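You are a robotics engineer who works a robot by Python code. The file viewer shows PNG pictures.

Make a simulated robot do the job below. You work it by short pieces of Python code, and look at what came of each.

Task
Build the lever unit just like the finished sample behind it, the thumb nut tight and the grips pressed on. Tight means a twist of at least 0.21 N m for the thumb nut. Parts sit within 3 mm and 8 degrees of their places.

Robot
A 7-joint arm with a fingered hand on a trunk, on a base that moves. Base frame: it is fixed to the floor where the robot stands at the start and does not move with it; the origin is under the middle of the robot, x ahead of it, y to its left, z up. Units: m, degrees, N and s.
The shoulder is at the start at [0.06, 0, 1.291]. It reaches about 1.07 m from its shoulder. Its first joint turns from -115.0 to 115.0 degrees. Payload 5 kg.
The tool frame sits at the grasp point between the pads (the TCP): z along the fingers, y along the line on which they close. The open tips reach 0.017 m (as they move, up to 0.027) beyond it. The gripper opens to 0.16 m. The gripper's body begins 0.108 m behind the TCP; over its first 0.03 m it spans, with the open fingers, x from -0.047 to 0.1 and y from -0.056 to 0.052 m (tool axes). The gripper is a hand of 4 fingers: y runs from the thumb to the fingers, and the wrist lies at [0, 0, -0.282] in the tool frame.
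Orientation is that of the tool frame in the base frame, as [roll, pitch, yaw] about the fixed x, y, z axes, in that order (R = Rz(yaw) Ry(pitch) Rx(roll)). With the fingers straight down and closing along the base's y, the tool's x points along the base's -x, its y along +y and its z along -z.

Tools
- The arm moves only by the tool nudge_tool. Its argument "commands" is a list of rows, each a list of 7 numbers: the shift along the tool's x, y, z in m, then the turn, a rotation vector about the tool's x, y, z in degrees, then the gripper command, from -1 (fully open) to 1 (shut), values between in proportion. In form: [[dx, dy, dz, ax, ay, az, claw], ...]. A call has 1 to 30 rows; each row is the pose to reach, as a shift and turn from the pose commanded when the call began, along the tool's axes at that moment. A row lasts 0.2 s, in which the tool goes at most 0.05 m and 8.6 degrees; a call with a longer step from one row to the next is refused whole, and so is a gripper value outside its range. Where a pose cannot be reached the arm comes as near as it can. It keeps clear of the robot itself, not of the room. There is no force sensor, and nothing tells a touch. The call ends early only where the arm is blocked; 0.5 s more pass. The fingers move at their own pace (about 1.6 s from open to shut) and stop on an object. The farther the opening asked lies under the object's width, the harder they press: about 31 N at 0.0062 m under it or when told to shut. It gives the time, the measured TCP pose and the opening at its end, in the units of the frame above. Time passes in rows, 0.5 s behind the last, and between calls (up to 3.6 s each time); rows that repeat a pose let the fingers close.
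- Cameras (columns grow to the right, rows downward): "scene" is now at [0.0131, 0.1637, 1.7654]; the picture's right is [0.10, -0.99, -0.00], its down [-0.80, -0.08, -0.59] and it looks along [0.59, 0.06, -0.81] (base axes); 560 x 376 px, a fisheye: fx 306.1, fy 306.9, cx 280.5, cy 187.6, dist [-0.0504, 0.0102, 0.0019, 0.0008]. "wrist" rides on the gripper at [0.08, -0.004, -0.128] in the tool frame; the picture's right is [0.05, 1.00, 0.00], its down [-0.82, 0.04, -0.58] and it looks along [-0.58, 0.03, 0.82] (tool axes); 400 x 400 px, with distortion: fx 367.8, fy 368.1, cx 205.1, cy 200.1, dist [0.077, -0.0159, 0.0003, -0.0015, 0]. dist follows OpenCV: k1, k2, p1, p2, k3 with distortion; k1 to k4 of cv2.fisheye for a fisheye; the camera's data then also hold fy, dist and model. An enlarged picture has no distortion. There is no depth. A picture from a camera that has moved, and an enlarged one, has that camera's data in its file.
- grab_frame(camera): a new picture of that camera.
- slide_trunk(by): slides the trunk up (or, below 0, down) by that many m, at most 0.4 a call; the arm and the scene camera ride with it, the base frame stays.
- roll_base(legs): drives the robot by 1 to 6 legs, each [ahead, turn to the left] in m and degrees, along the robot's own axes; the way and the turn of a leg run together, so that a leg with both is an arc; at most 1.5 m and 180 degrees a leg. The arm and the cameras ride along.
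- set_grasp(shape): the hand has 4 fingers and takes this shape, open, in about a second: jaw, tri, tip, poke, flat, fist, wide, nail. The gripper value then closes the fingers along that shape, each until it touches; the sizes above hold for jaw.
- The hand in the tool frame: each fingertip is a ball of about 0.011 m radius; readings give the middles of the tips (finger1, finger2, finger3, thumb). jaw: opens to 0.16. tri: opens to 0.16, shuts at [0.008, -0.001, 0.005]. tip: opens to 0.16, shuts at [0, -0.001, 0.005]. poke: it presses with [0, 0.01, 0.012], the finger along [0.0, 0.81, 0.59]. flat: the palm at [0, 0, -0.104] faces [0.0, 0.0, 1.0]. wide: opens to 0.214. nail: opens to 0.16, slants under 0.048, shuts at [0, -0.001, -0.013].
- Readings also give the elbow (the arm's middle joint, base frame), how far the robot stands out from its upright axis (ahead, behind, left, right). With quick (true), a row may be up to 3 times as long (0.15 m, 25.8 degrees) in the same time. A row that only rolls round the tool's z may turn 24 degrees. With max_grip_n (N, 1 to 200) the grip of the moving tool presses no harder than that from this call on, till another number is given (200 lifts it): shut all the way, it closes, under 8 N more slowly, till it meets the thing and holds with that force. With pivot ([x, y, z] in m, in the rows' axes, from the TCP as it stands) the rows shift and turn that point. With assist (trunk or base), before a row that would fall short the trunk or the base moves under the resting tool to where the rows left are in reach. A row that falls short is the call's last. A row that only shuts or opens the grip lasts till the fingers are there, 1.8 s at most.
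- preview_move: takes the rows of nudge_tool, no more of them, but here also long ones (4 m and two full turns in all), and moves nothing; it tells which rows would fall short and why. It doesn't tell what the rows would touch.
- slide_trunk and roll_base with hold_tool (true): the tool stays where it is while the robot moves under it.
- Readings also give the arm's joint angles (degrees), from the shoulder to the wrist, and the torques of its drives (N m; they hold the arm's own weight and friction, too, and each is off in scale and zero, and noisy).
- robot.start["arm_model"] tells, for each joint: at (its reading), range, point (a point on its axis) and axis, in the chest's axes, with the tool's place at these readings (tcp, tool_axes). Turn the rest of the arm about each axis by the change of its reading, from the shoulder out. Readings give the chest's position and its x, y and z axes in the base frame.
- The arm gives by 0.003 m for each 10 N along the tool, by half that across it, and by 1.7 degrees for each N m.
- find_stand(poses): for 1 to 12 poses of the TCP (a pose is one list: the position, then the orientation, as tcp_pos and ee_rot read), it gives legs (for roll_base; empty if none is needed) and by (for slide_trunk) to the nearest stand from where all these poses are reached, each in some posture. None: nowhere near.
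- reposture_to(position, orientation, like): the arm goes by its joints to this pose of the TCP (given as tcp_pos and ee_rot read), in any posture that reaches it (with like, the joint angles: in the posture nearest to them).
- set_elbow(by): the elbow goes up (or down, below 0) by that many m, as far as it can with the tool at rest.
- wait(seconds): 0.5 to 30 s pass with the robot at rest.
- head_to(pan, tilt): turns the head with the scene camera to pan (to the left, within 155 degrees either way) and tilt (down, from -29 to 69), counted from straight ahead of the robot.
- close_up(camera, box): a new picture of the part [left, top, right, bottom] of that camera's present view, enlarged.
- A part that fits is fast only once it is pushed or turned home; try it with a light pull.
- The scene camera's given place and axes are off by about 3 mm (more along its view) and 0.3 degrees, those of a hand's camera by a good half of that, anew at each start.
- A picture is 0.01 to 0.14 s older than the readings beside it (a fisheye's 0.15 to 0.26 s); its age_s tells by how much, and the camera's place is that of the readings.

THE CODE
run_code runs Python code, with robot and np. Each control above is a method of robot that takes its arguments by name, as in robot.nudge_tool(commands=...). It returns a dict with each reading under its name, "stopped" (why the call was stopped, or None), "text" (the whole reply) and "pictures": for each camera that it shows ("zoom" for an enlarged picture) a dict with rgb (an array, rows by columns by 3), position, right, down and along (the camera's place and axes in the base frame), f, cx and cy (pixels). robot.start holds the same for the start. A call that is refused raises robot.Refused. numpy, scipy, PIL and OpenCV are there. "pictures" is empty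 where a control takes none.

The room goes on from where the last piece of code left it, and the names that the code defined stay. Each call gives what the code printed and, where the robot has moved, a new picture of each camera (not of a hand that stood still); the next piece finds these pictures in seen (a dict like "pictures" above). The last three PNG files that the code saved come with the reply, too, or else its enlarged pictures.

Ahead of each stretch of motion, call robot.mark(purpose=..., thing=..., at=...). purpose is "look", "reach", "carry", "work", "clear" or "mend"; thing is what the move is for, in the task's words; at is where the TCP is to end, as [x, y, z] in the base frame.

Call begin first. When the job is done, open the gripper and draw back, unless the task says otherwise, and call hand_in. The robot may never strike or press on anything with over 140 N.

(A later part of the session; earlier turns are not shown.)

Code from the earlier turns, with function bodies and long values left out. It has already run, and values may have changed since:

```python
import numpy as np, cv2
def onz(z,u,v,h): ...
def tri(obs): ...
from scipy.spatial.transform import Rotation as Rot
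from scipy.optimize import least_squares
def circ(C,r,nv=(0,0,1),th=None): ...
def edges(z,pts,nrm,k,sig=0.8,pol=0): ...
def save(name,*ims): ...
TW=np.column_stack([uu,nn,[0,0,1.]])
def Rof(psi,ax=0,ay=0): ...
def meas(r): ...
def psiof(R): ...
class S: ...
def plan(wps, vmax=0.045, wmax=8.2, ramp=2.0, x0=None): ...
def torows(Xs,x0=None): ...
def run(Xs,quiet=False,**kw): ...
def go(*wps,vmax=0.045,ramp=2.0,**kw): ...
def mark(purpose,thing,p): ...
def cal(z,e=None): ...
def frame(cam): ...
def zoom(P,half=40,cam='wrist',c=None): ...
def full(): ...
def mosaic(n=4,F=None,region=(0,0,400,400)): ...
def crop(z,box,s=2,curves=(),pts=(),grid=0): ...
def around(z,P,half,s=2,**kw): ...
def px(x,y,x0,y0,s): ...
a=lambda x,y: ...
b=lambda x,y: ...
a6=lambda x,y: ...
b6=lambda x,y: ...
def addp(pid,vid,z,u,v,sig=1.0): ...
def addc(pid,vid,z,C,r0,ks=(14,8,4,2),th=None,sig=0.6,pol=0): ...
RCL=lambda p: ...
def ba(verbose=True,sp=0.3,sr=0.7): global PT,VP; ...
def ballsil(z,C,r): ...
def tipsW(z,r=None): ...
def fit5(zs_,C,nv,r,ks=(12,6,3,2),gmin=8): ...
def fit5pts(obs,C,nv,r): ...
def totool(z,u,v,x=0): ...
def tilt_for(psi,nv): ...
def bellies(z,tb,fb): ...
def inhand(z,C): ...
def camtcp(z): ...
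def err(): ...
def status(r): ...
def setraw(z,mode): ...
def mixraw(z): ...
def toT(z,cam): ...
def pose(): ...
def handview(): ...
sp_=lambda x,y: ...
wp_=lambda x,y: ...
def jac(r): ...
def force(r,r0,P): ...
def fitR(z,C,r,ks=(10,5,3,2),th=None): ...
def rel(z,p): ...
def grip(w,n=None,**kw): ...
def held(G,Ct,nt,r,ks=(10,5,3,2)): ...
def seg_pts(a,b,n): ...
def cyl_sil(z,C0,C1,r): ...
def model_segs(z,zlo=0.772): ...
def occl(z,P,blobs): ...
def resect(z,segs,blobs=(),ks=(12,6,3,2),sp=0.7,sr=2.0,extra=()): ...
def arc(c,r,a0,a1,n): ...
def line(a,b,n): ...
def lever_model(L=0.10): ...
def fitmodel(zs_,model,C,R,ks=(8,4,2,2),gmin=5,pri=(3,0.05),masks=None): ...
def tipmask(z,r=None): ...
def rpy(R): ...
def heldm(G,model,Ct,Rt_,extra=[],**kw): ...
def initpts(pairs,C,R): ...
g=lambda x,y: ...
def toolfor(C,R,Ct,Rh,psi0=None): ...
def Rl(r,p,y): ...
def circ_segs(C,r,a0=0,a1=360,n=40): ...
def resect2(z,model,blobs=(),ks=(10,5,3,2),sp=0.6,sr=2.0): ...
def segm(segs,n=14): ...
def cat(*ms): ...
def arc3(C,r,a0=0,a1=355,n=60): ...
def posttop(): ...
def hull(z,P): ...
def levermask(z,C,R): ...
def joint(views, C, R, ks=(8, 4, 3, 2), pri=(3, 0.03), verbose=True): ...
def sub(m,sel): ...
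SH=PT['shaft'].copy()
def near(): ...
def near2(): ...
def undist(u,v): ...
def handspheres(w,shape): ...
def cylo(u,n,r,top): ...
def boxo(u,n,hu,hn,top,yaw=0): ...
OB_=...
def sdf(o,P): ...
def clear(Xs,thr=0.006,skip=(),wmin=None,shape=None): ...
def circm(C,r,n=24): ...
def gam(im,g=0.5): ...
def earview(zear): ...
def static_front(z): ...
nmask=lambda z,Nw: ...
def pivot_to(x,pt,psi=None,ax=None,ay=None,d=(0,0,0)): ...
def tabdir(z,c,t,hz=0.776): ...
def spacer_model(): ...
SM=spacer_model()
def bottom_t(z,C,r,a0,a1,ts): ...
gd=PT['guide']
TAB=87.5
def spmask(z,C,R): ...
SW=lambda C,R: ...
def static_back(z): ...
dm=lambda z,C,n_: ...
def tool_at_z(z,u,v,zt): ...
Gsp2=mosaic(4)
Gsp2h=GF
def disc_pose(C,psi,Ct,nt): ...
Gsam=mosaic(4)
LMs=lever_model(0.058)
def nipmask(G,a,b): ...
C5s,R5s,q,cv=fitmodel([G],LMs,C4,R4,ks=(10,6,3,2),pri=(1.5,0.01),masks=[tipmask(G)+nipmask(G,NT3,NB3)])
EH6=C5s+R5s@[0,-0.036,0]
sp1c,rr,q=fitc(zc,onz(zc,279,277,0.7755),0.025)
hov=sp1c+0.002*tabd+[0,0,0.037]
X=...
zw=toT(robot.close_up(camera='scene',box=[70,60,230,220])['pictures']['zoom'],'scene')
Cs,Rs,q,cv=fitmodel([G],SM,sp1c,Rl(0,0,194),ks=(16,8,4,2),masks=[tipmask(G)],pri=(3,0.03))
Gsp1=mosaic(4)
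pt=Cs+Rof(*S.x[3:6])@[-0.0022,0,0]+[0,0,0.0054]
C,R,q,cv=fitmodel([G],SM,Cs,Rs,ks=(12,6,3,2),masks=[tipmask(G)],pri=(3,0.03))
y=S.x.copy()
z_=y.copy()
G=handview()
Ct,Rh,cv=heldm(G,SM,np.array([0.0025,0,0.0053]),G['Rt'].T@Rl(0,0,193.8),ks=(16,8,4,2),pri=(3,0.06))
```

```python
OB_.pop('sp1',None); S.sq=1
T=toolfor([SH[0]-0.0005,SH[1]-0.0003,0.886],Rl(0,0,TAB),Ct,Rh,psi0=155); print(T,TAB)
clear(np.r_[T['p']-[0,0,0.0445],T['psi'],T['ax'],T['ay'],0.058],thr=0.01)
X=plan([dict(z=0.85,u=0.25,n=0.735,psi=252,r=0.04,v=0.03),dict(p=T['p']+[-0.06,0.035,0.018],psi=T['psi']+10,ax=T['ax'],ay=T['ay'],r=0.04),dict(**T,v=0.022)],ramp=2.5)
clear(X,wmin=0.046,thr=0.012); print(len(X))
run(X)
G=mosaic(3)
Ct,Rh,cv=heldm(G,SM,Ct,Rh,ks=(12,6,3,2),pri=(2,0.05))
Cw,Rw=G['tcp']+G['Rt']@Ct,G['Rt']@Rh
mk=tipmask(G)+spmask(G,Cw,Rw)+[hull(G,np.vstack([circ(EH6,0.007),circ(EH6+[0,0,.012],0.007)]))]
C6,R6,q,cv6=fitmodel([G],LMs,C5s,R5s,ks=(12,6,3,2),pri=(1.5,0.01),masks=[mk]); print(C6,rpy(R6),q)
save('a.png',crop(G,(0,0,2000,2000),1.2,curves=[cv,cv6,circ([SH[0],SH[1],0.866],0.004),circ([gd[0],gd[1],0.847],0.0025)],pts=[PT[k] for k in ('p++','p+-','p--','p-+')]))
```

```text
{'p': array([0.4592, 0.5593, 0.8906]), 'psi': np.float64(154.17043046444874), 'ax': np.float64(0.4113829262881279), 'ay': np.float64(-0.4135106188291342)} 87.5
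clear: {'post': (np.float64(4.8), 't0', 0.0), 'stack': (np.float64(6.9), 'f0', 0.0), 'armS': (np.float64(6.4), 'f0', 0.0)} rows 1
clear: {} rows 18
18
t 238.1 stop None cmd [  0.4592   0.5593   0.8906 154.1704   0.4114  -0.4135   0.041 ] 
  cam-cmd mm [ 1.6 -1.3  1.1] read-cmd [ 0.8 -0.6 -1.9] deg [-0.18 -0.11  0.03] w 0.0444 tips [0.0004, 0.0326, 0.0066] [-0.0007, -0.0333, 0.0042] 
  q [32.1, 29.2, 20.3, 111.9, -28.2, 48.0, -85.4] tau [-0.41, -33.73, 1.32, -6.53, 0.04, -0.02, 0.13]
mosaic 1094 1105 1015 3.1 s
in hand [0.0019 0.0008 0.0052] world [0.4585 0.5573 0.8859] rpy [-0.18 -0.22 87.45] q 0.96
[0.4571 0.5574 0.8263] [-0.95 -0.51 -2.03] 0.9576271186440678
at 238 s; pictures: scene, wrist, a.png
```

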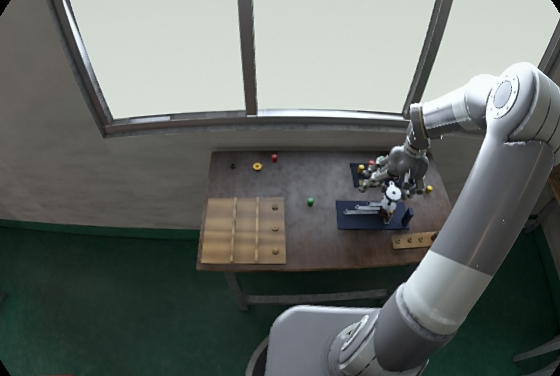

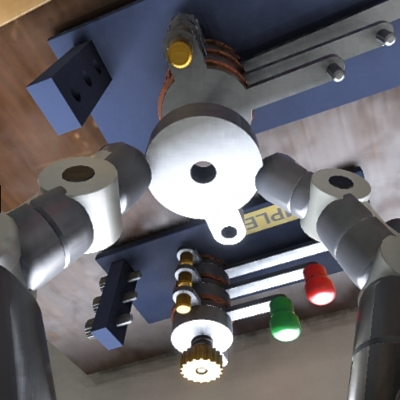

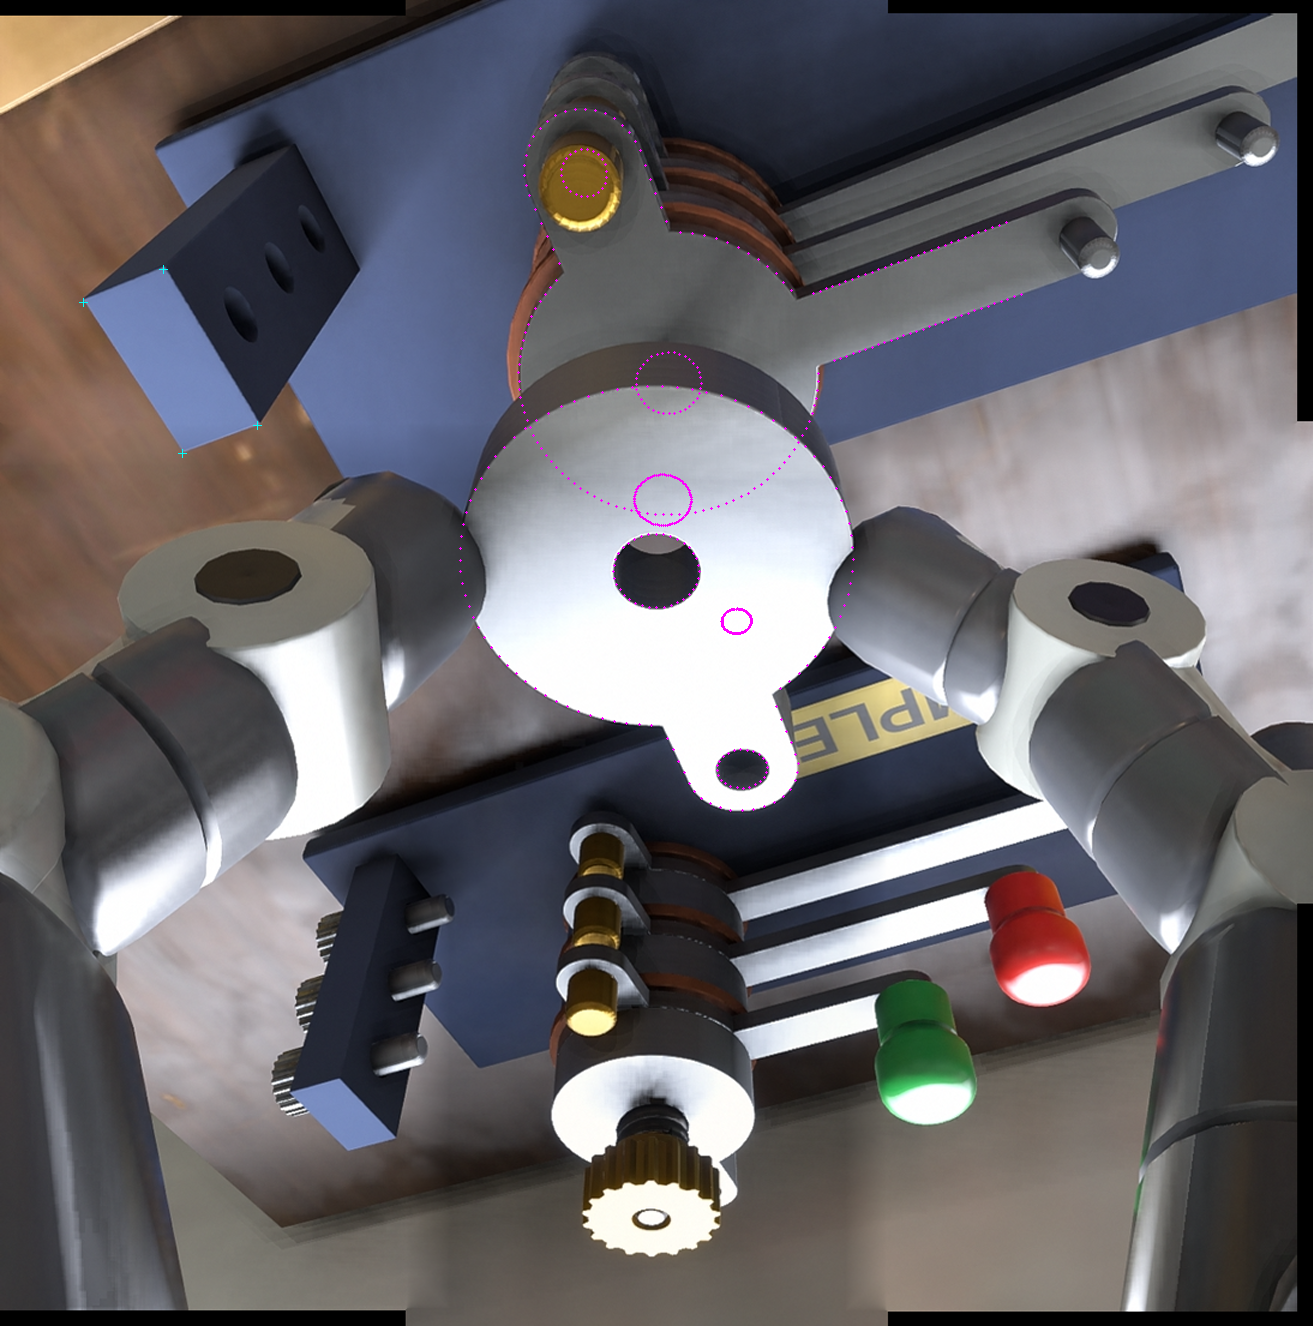

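```python
Gsam2=mosaic(4)
Zsn=toT(robot.close_up(camera='wrist',box=[160,310,240,390])['pictures']['zoom'],'wrist')
Zsa=toT(robot.close_up(camera='wrist',box=[65,255,160,350])['pictures']['zoom'],'wrist')
save('b.png',crop(Zsn,(0,0,400,400),2.2,grid=50),crop(Zsa,(0,0,400,400),2.2,grid=50))
go(dict(d=(-0.0008,0.0004,-0.005),r=0.002,v=0.006),dict(d=(0,0,-0.0165),v=0.006))
G=handview(); Z=toT(robot.close_up(camera='wrist',box=[150,140,255,245])['pictures']['zoom'],'wrist')
Ct,Rh,cv=heldm(G,SM,Ct,Rh,ks=(12,6,3,2),pri=(2,0.05))
save('a.png',crop(G,(0,0,2000,2000),1.2,curves=[cv]),crop(Z,(0,0,400,400),2.2,curves=[circ([SH[0],SH[1],0.866],0.00297),circ([gd[0],gd[1],0.847],0.0025)],grid=50))
```

```text
mosaic 1428 1443 1328 6.4 s
t 239.8 stop None cmd [  0.4584   0.5597   0.8691 154.1704   0.4114  -0.4135   0.041 ] 
  cam-cmd mm [ 1.6 -0.3  0.5] read-cmd [ 1.7 -0.9 -0.7] deg [-0.2  -0.09  0.12] w 0.0444 tips [0.0004, 0.0326, 0.0066] [-0.0007, -0.0333, 0.0042] 
  q [31.2, 31.5, 19.5, 112.1, -28.7, 45.1, -83.4] tau [-0.63, -34.43, 1.1, -7.52, 0.0, -0.01, 0.09]
mosaic 763 688 1124 1.1 s
in hand [0.0018 0.0008 0.0053] world [0.4578 0.5583 0.864 ] rpy [-0.2  -0.23 87.51] q 0.95
at 240 s; pictures: scene, wrist, b.png, a.png
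```

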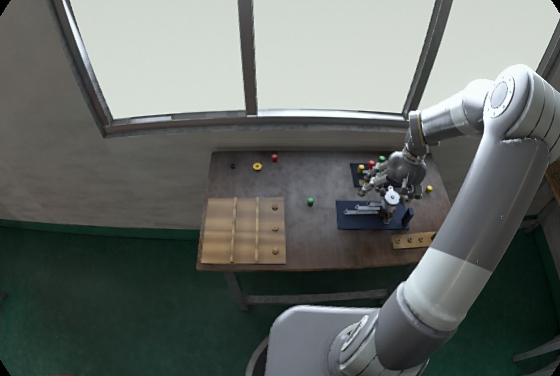

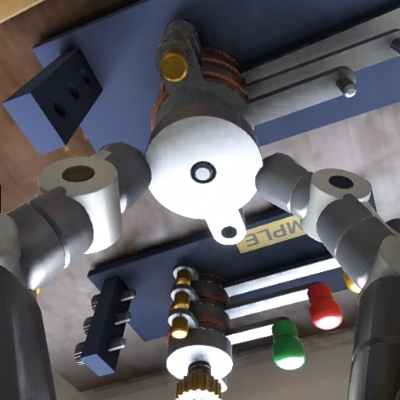

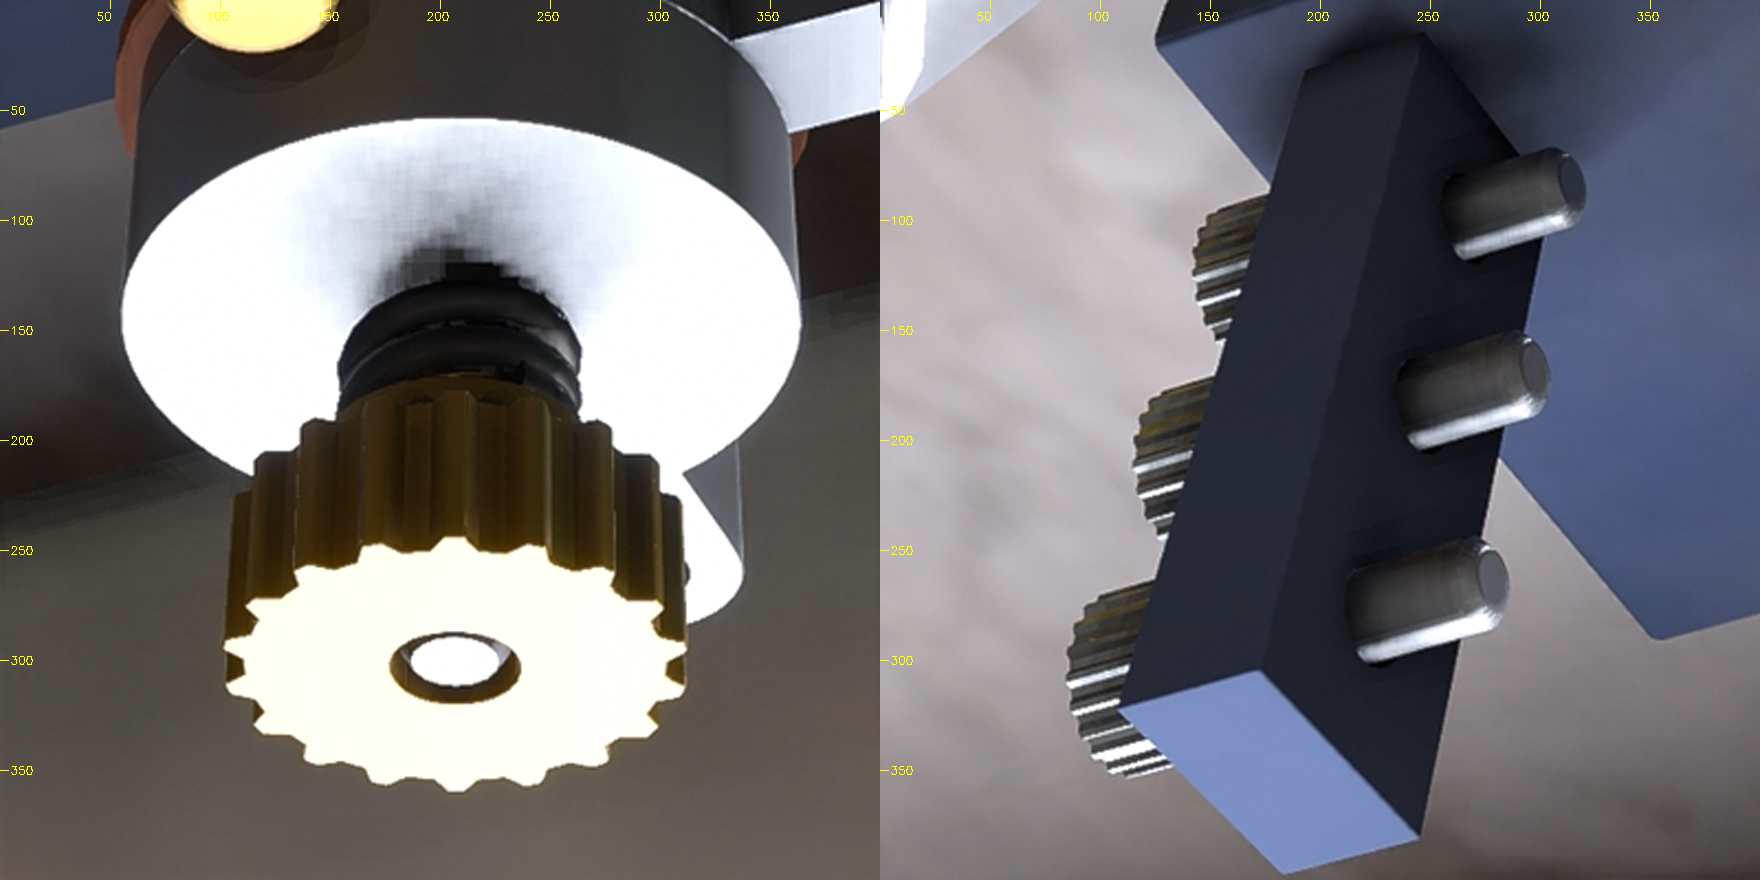

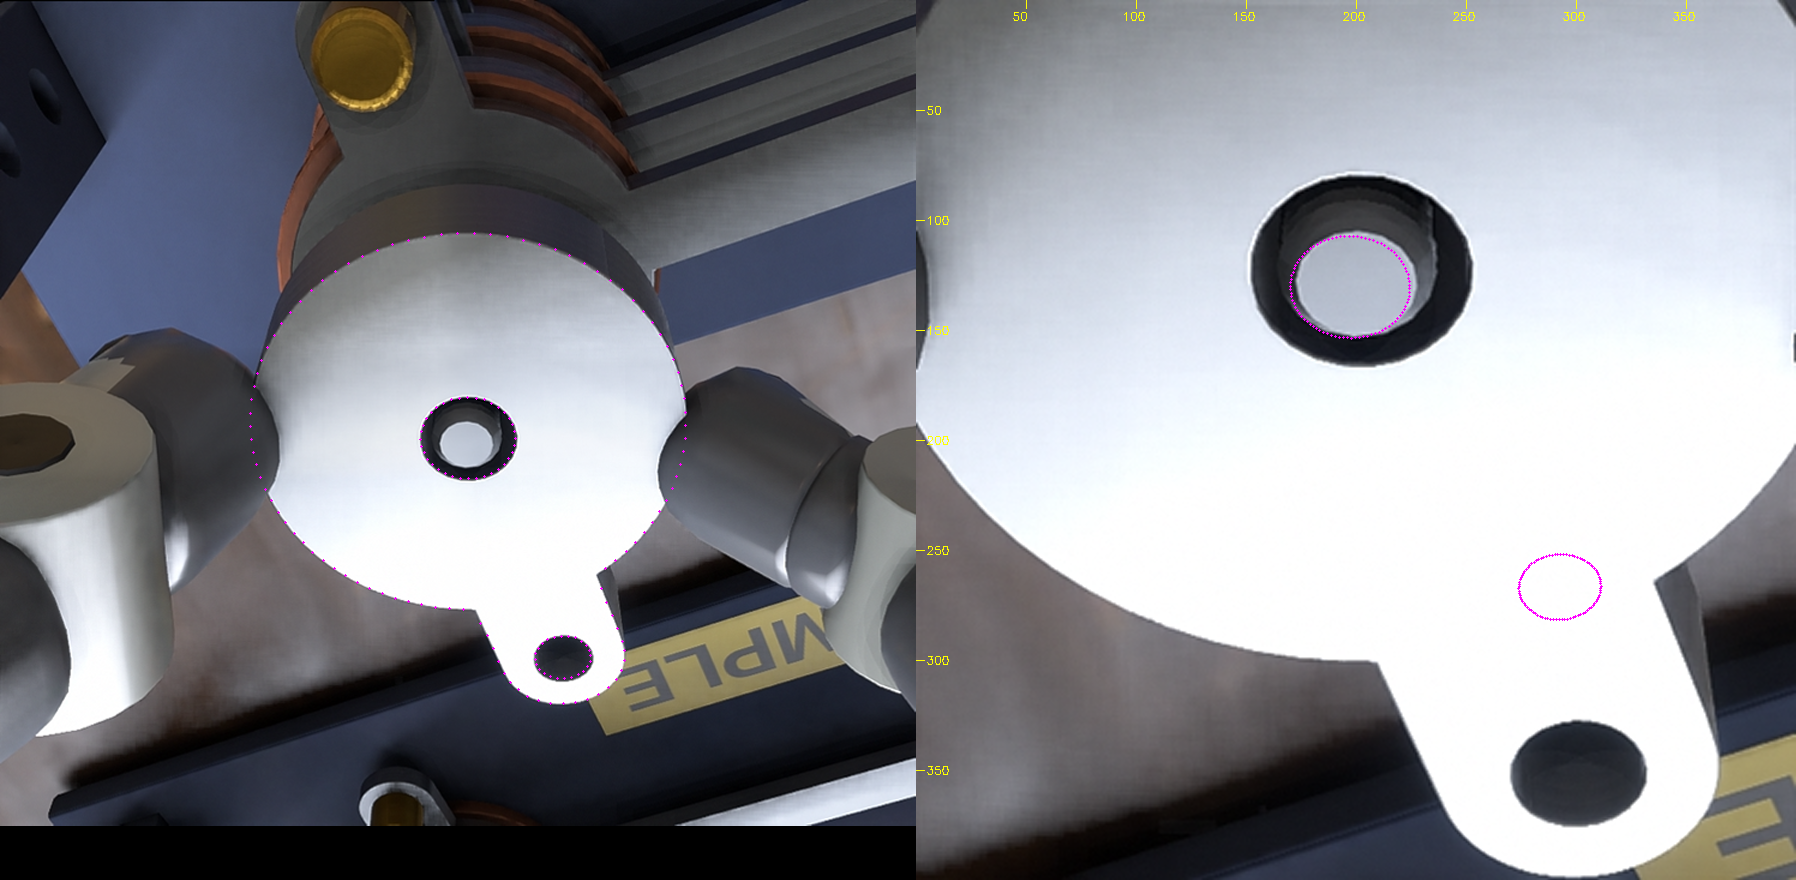

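```python
r0=S.r
go(dict(d=(0.0001,-0.0002,-0.010),r=0.002,v=0.004),dict(d=(0,0,-0.0127),v=0.007))
G=handview()
Ct2,Rh2,cv=heldm(G,SM,Ct,Rh,ks=(12,6,3,2),pri=(2,0.05)); print(force(S.r,r0,TW@S.x[:3])); im0=crop(G,(0,0,2000,2000),1.2,curves=[cv])
if np.linalg.norm(Ct2-Ct)<0.0015 and np.linalg.norm(Rot.from_matrix(Rh2@Rh.T).as_rotvec())<0.035:
    grip(0.056); S.sq=0
G=handview()
C7b,R7b,q,cv=fitmodel([G],SM,[SH[0],SH[1],0.8395],Rl(0,0,TAB),ks=(12,6,3,2),masks=[tipmask(G)],pri=(3,0.03)); print(C7b,rpy(R7b),q)
save('a.png',im0,crop(G,(0,0,2000,2000),1.2,curves=[cv]))
```

```text
t 241.3 stop None cmd [  0.4585   0.5595   0.8464 154.1704   0.4114  -0.4135   0.041 ] 
  cam-cmd mm [ 1.2 -0.7  0. ] read-cmd [ 1.5 -1.2 -1.7] deg [-0.23 -0.16  0.04] w 0.0444 tips [0.0004, 0.0326, 0.0066] [-0.0007, -0.0333, 0.0042] 
  q [30.4, 34.0, 18.4, 112.3, -29.2, 42.1, -81.6] tau [-0.15, -36.86, 1.37, -6.64, -0.04, -0.03, 0.1]
mosaic 763 688 1124 1.1 s
in hand [0.0017 0.0008 0.0055] world [0.4577 0.5579 0.8409] rpy [-0.22 -0.34 87.51] q 0.98
(array([-0.2,  0.4,  0.2]), array([ 0.5, -2.5,  0.6,  1.2, -0.2, -0.3,  0.2]))
t 242.8 stop None cmd [  0.4585   0.5595   0.8464 154.1704   0.4114  -0.4135   0.056 ] 
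  cam-cmd mm [ 1.3 -0.7  0.2] read-cmd [ 1.5 -1.1 -1.5] deg [-0.16 -0.18  0.04] w 0.0553 tips [-0.0004, 0.0383, 0.0059] [-0.0001, -0.0399, 0.0039] 
  q [30.4, 33.9, 18.4, 112.3, -29.2, 42.0, -81.5] tau [0.55, -35.48, 1.11, -6.86, 0.07, -0.04, 0.1]
mosaic 763 688 1124 1.1 s
[0.4576 0.5578 0.8393] [-0.25 -0.31 87.15] 0.972027972027972
at 243 s; pictures: scene, wrist, a.png
```

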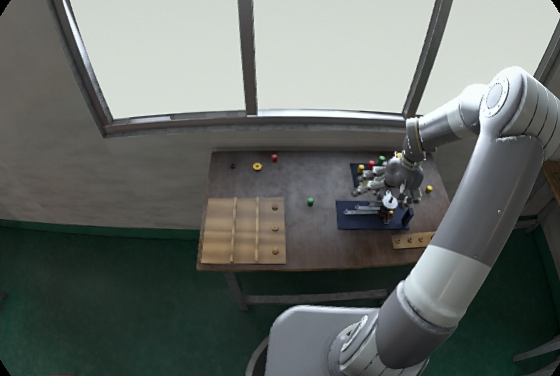

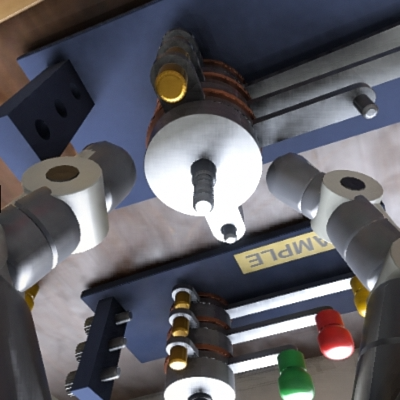

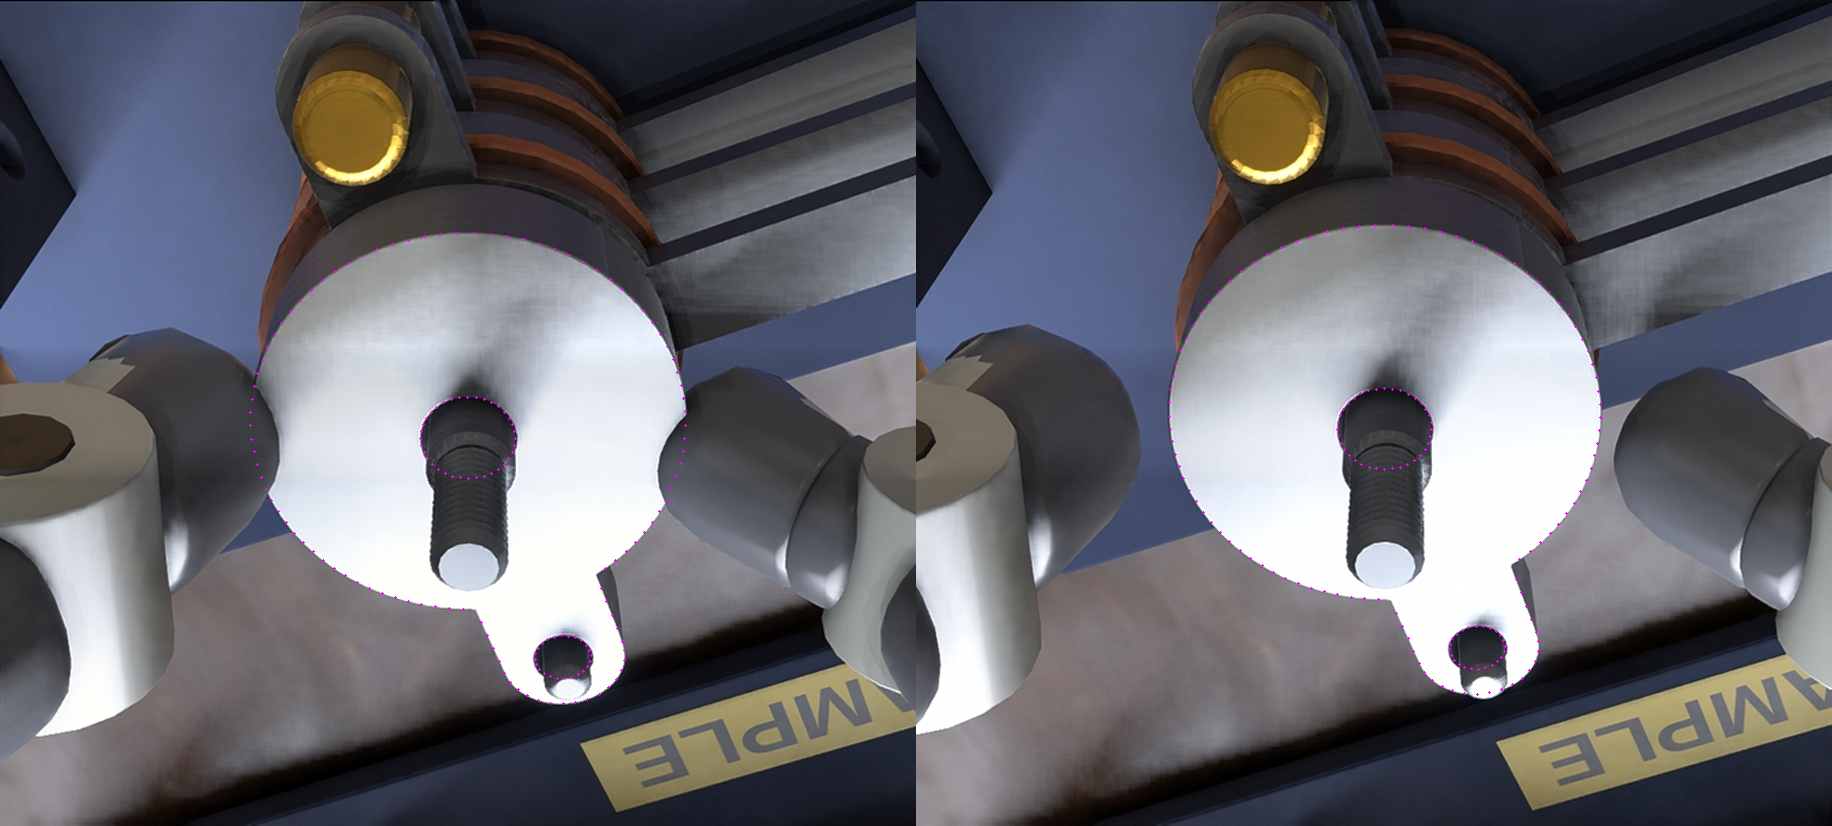

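```python
OB_['stack']=cylo(SH[0],SH[1],0.027,0.8395)
def fitline(z,A,B,h,k=6,n=40):
    # straight edge on the level h between the pixels A and B -> point, yaw
    A,B=np.array(A,float),np.array(B,float); p=np.linspace(A,B,n); t=(B-A)/np.linalg.norm(B-A); nr=np.tile([t[1],-t[0]],(n,1))
    for kk in (k,2):
        e,g=edges(z,p,nr,kk); s=(e-A)@t; o=(e-A)@nr[0]
        f=least_squares(lambda x:x[0]+x[1]*s-o,[0,0],loss='cauchy',f_scale=0.5); p=A+np.outer(s,t)+np.outer(f.x[0]+f.x[1]*s,nr[0])
    P0,P1=onz(z,*p[0],h),onz(z,*p[-1],h); d=P1-P0
    return P0,P1,(np.degrees(np.arctan2(d[1],d[0]))+90)%180-90,np.median(np.abs(f.fun))
z=Gsp2h; c=lambda x,y:(x/1.4+100,y/1.4)
for nm,A,B,h in [('plate front',c(1260,15),c(1830,207),0.77),('plate back',c(215,588),c(570,676),0.77),('long near top',c(1100,452),c(1790,622),0.779),('med near top',c(1085,513),c(1625,667),0.802),('med far top',c(1100,617),c(1590,748),0.802)]:
    print(nm,fitline(z,A,B,h))
print('pins',onz(z,*c(1794,672),0.779),onz(z,*c(1622,713),0.802))
print('pin tops',[onz(z,*c(1823,706),h) for h in (0.789,0.791,0.793)],[onz(z,*c(1652,754),h) for h in (0.812,0.814,0.816)])
save('a.png',crop(z,(1100,380,1430,620),4,grid=20))
sc=frame('scene'); zu=zoom(np.array([0.40,0.64,0.79]),42,'scene',sc); save('b.png',crop(zu,(0,0,600,600),2,grid=50))
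```

```text
plate front (array([0.4217, 0.4999, 0.77  ]), array([0.3445, 0.5048, 0.77  ]), np.float64(-3.630667623761269), np.float64(0.8367769152421072))
plate back (array([0.5411, 0.6017, 0.77  ]), array([0.4904, 0.604 , 0.77  ]), np.float64(-2.515257980654667), np.float64(0.04350840449649107))
long near top (array([0.4266, 0.5524, 0.779 ]), array([0.3268, 0.5543, 0.779 ]), np.float64(-1.0916357056976835), np.float64(0.023909340311884297))
med near top (array([0.4308, 0.5528, 0.802 ]), array([0.3584, 0.5567, 0.802 ]), np.float64(-3.0549023085584963), np.float64(0.024038513899575373))
med far top (array([0.4251, 0.5651, 0.802 ]), array([0.3576, 0.5686, 0.802 ]), np.float64(-2.9697522387086224), np.float64(0.021045790337920645))
pins [0.3226 0.5604 0.779 ] [0.3558 0.5629 0.802 ]
pin tops [array([0.3225, 0.5608, 0.789 ]), array([0.3239, 0.5601, 0.791 ]), array([0.3252, 0.5594, 0.793 ])] [array([0.3551, 0.5634, 0.812 ]), array([0.3563, 0.5626, 0.814 ]), array([0.3574, 0.5618, 0.816 ])]
at 243 s; pictures: a.png, b.png
```

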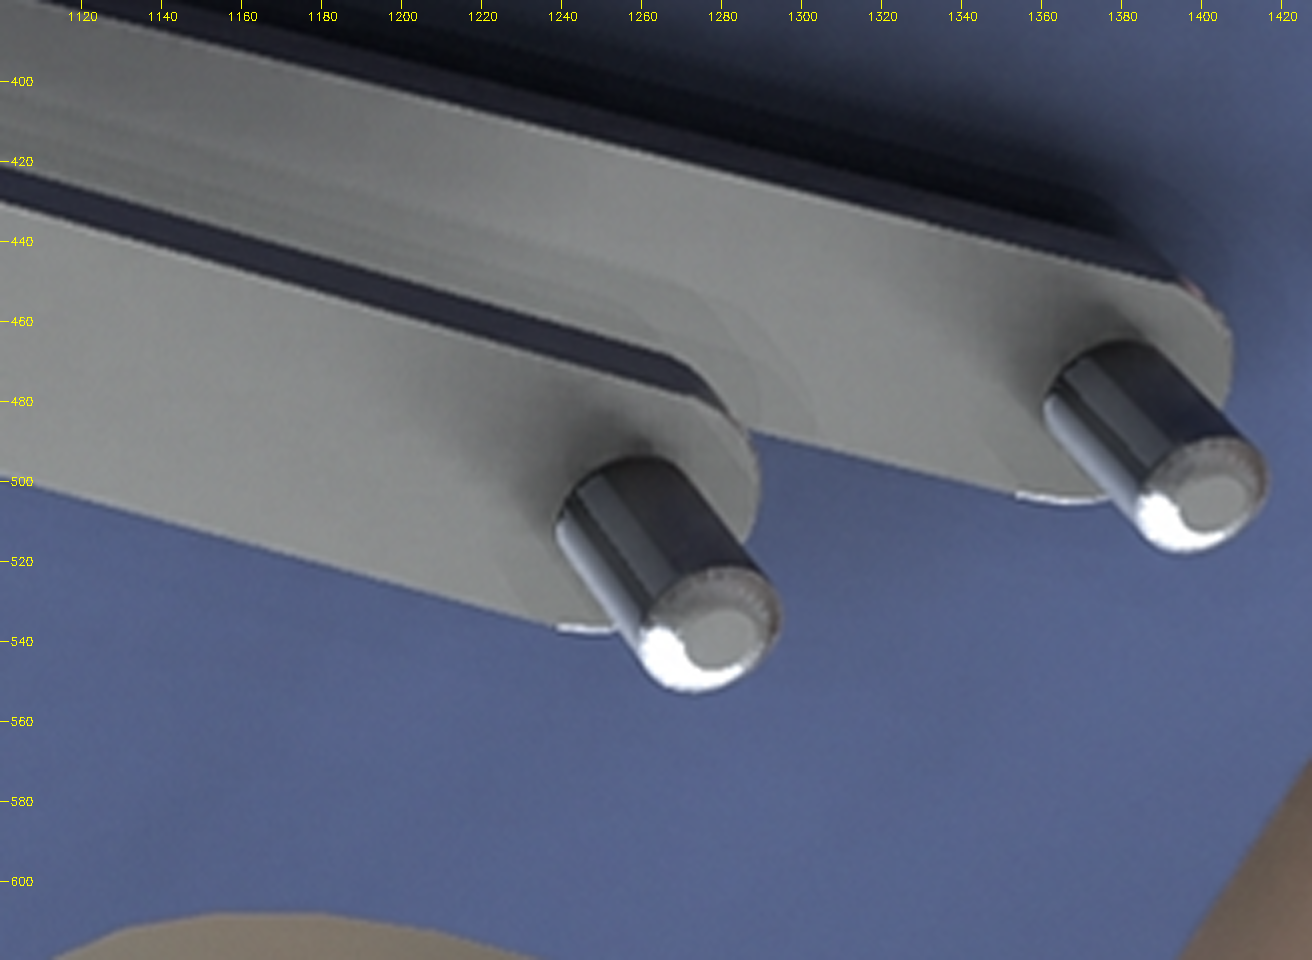

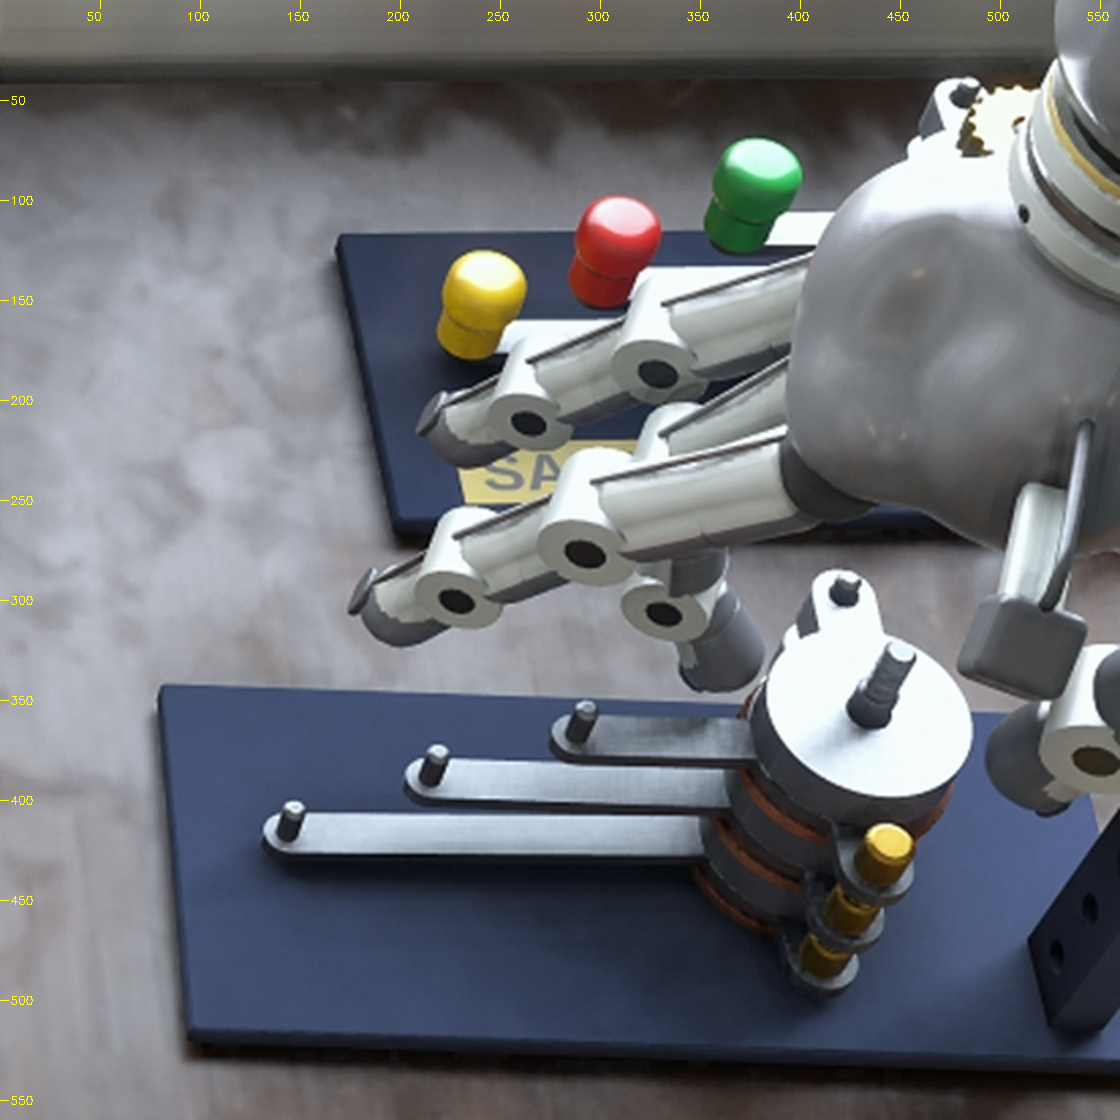

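```python
z=zu; c=lambda x,y:(x/2,y/2)
for nm,A,B,h in [('plate back',c(175,686),c(730,705),0.77),('plate front',c(205,1042),c(1100,1061),0.77),('long far',c(320,814),c(690,817),0.779),('long near',c(310,855),c(690,857),0.779),('med far',c(460,760),c(720,769),0.802),('short far',c(605,715),c(735,720),0.825),('S plate back',c(350,235),c(570,231),0.77)]:
    r_=fitline(z,A,B,h,k=3); print(nm,r_[0],r_[1],round(r_[2],2),round(r_[3],2))
z=Gsam; s_=1328/1015/1.2; c=lambda x,y:(x*s_,y*s_)
for nm,A,B,h in [('S plate front',c(660,719),c(925,736),0.77),('S plate front2',c(385,704),c(500,711),0.77),('S long near',c(420,879),c(755,907),0.779),('S long far',c(410,908),c(755,936),0.779),('S med near',c(400,947),c(640,966),0.802),('S short near',c(380,1022),c(510,1033),0.825)]:
    r_=fitline(z,A,B,h,k=8); print(nm,r_[0],r_[1],round(r_[2],2),round(r_[3],2))
```

```text
plate back [0.3046 0.6129 0.77  ] [0.4545 0.6061 0.77  ] -2.61 0.07
plate front [0.2991 0.5033 0.77  ] [0.5263 0.4989 0.77  ] -1.1 0.56
long far [0.3356 0.5661 0.779 ] [0.4328 0.5649 0.779 ] -0.71 0.07
long near [0.3313 0.5541 0.779 ] [0.4303 0.553  0.779 ] -0.68 0.07
med far [0.3677 0.5681 0.802 ] [0.4341 0.5647 0.802 ] -2.97 0.17
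short far [0.3989 0.5662 0.825 ] [0.4316 0.5652 0.825 ] -1.72 0.12
S plate back [0.3762 0.7739 0.77  ] [0.4421 0.7747 0.77  ] 0.74 0.05
S plate front [0.4452 0.6634 0.77  ] [0.3769 0.6628 0.77  ] 0.5 0.51
S plate front2 [0.5142 0.6699 0.77  ] [0.4854 0.6697 0.77  ] 0.51 0.07
S long near [0.5037 0.7218 0.779 ] [0.4118 0.7212 0.779 ] 0.39 0.04
S long far [0.5064 0.7339 0.779 ] [0.4097 0.7332 0.779 ] 0.4 0.06
S med near [0.5051 0.7223 0.802 ] [0.4433 0.7218 0.802 ] 0.39 0.05
S short near [0.5059 0.7228 0.825 ] [0.4746 0.7226 0.825 ] 0.44 0.07
at 243 s; pictures: none, as the robot has not moved
```

```python
zsp=zoom(np.array([-0.049,0.760,0.767]),10,'scene',sc); znu=zoom(np.array([0.039,0.751,0.77]),10,'scene',sc)
print(zsp['f'],zsp['rgb'].shape)
P=np.array([-0.0488,0.7601,0.7615])
save('a.png',gam(crop(zsp,(130,130,430,430),3,grid=20,pts=[P+[0,0,h] for h in (0,0.01,0.02)]),0.6),crop(znu,(130,130,430,430),3,grid=20,pts=[np.array([0.039,0.751,0.7615+h]) for h in (0,0.01,0.02)]))
save('b.png',crop(Gsp1,(700,1200,950,1443),4,grid=20),crop(Gsp2,(1240,360,1428,660),3.2,grid=20))
```

```text
2089.0 (560, 560, 3)
at 243 s; pictures: a.png, b.png
```

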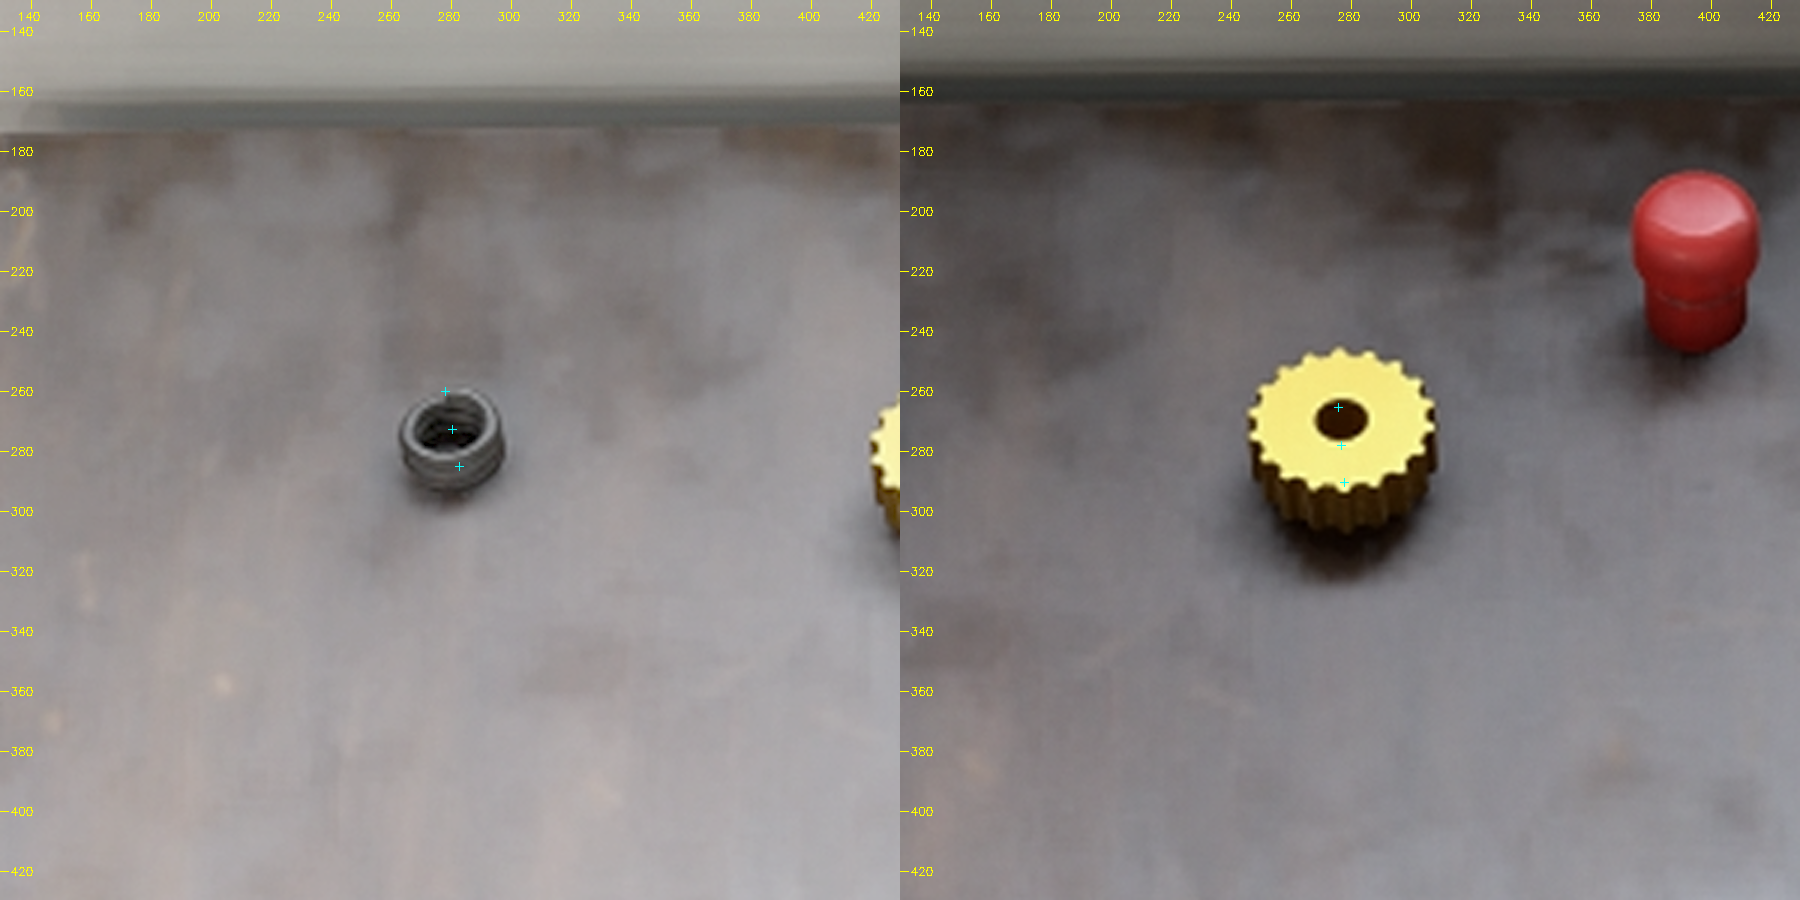

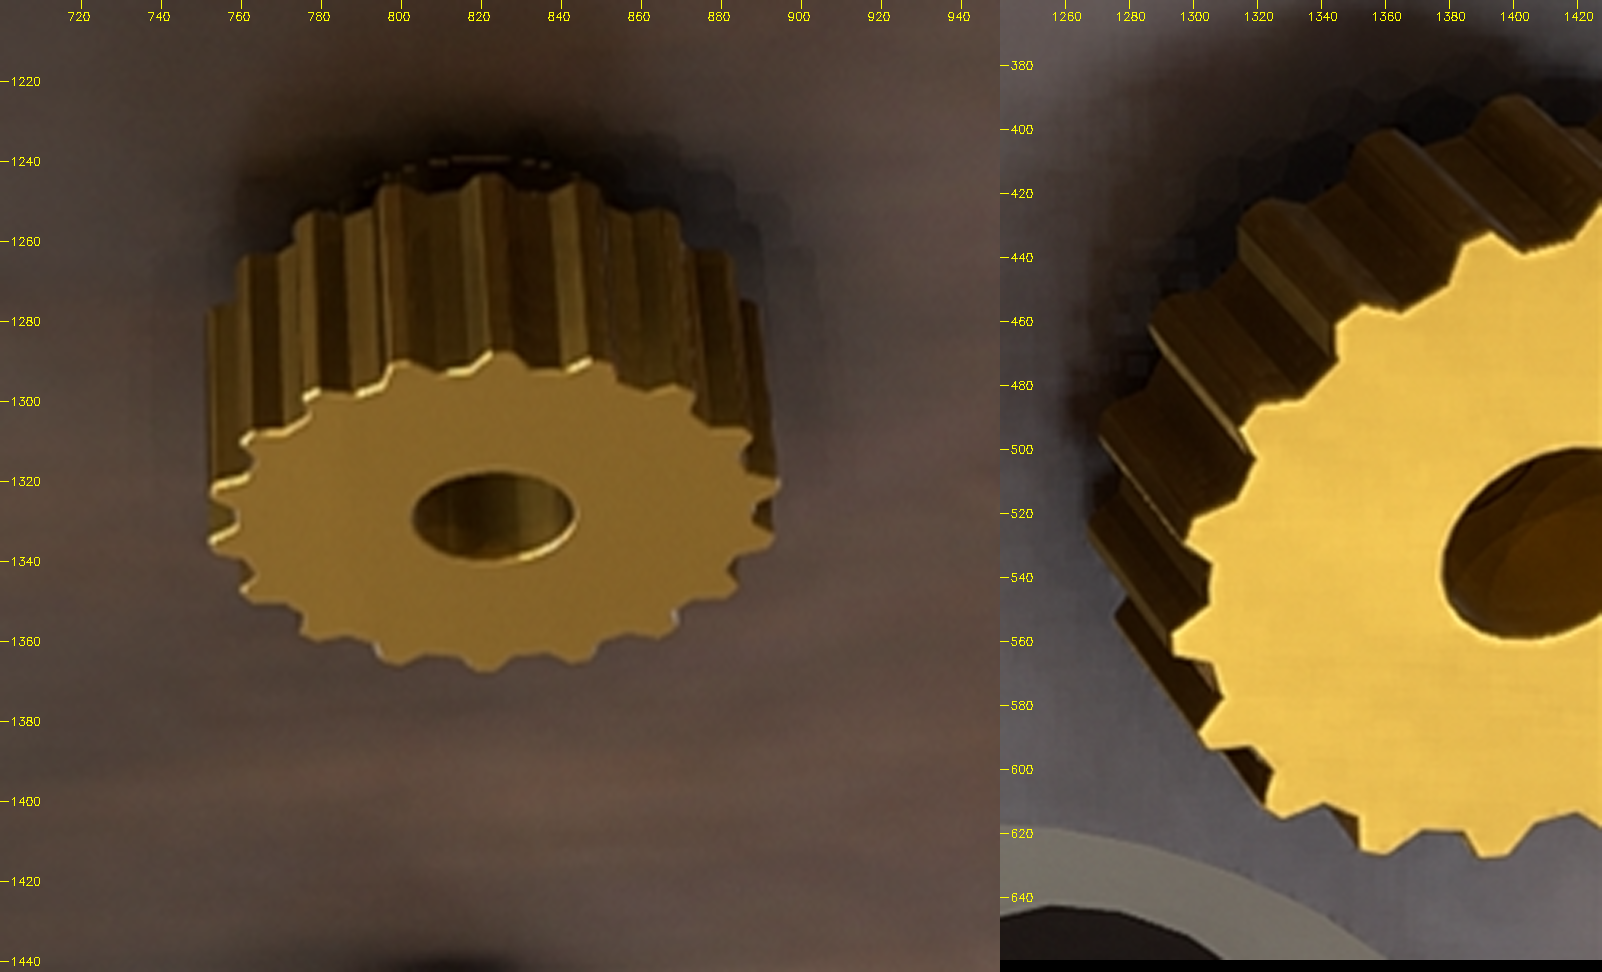

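```python
print('nut top',tri([(Gsp1,823.5,1328.5),(Gsp2,1415,529),(znu,276.5,269.5)]))
OB_['pinL']=cylo(0.3231,0.560,0.003,0.789); OB_['pinM']=cylo(0.3562,0.5632,0.003,0.8125); OB_['pinS']=cylo(0.390,0.560,0.003,0.8355); OB_['arm']=boxo(0.385,0.559,0.068,0.006,0.779,-0.9)
ft=np.array([0,0.0383,0.006]); PS=154
p0=np.array([0.3231,0.5425,0.788])-Rof(PS)@ft; print(p0)
X=plan([dict(z=0.885,r=0.01,v=0.025),dict(u=0.425,n=0.545,z=0.905,psi=PS,ax=0,ay=0,r=0.02),dict(p=p0+[0,-0.008,0.065],r=0.025,v=0.035),dict(p=p0+[0,-0.003,0.012],r=0.005,v=0.025),dict(p=p0,v=0.012)])
clear(X,thr=0.008); print(len(X))
mark('reach','long lever',p0)
run(X)
G=mosaic(3)
save('a.png',crop(G,(0,0,2000,2000),1.2,curves=[np.linspace([0.43,0.5523,0.779],[0.323,0.554,0.779],50),np.linspace([0.43,0.5643,0.779],[0.323,0.566,0.779],50),circ([0.3231,0.560,0.789],0.003)],pts=[tipsW(G)[1]]))
```

```text
nut top (array([0.0397, 0.7502, 0.7773]), [array([-2.8,  3.6]), array([2.1, 1.5]), array([1. , 2.4])])
[0.3575 0.5257 0.794 ]
clear: {'stack': (np.float64(1.6), 'f0', 0.0), 'pinL': (np.float64(3.1), 'f0', 9.0), 'arm': (np.float64(3.2), 'f0', 9.0), 'plate': (np.float64(6.0), 't0', 9.0)} rows 10
10
t 245.3 stop None cmd [  0.3575   0.5257   0.794  154.       0.       0.       0.056 ] 
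  cam-cmd mm [-0.5 -1.3  0.4] read-cmd [ 1.  -1.5 -1.6] deg [-0.08 -0.25  0.09] w 0.0552 tips [-0.0004, 0.0383, 0.0059] [-0.0001, -0.0399, 0.0039] 
  q [18.6, 35.0, 15.8, 122.9, -29.7, 28.5, -62.7] tau [-0.7, -32.47, 0.71, -4.98, -0.15, -0.03, 0.12]
mosaic 1094 1105 1015 3.1 s
at 245 s; pictures: scene, wrist, a.png
```

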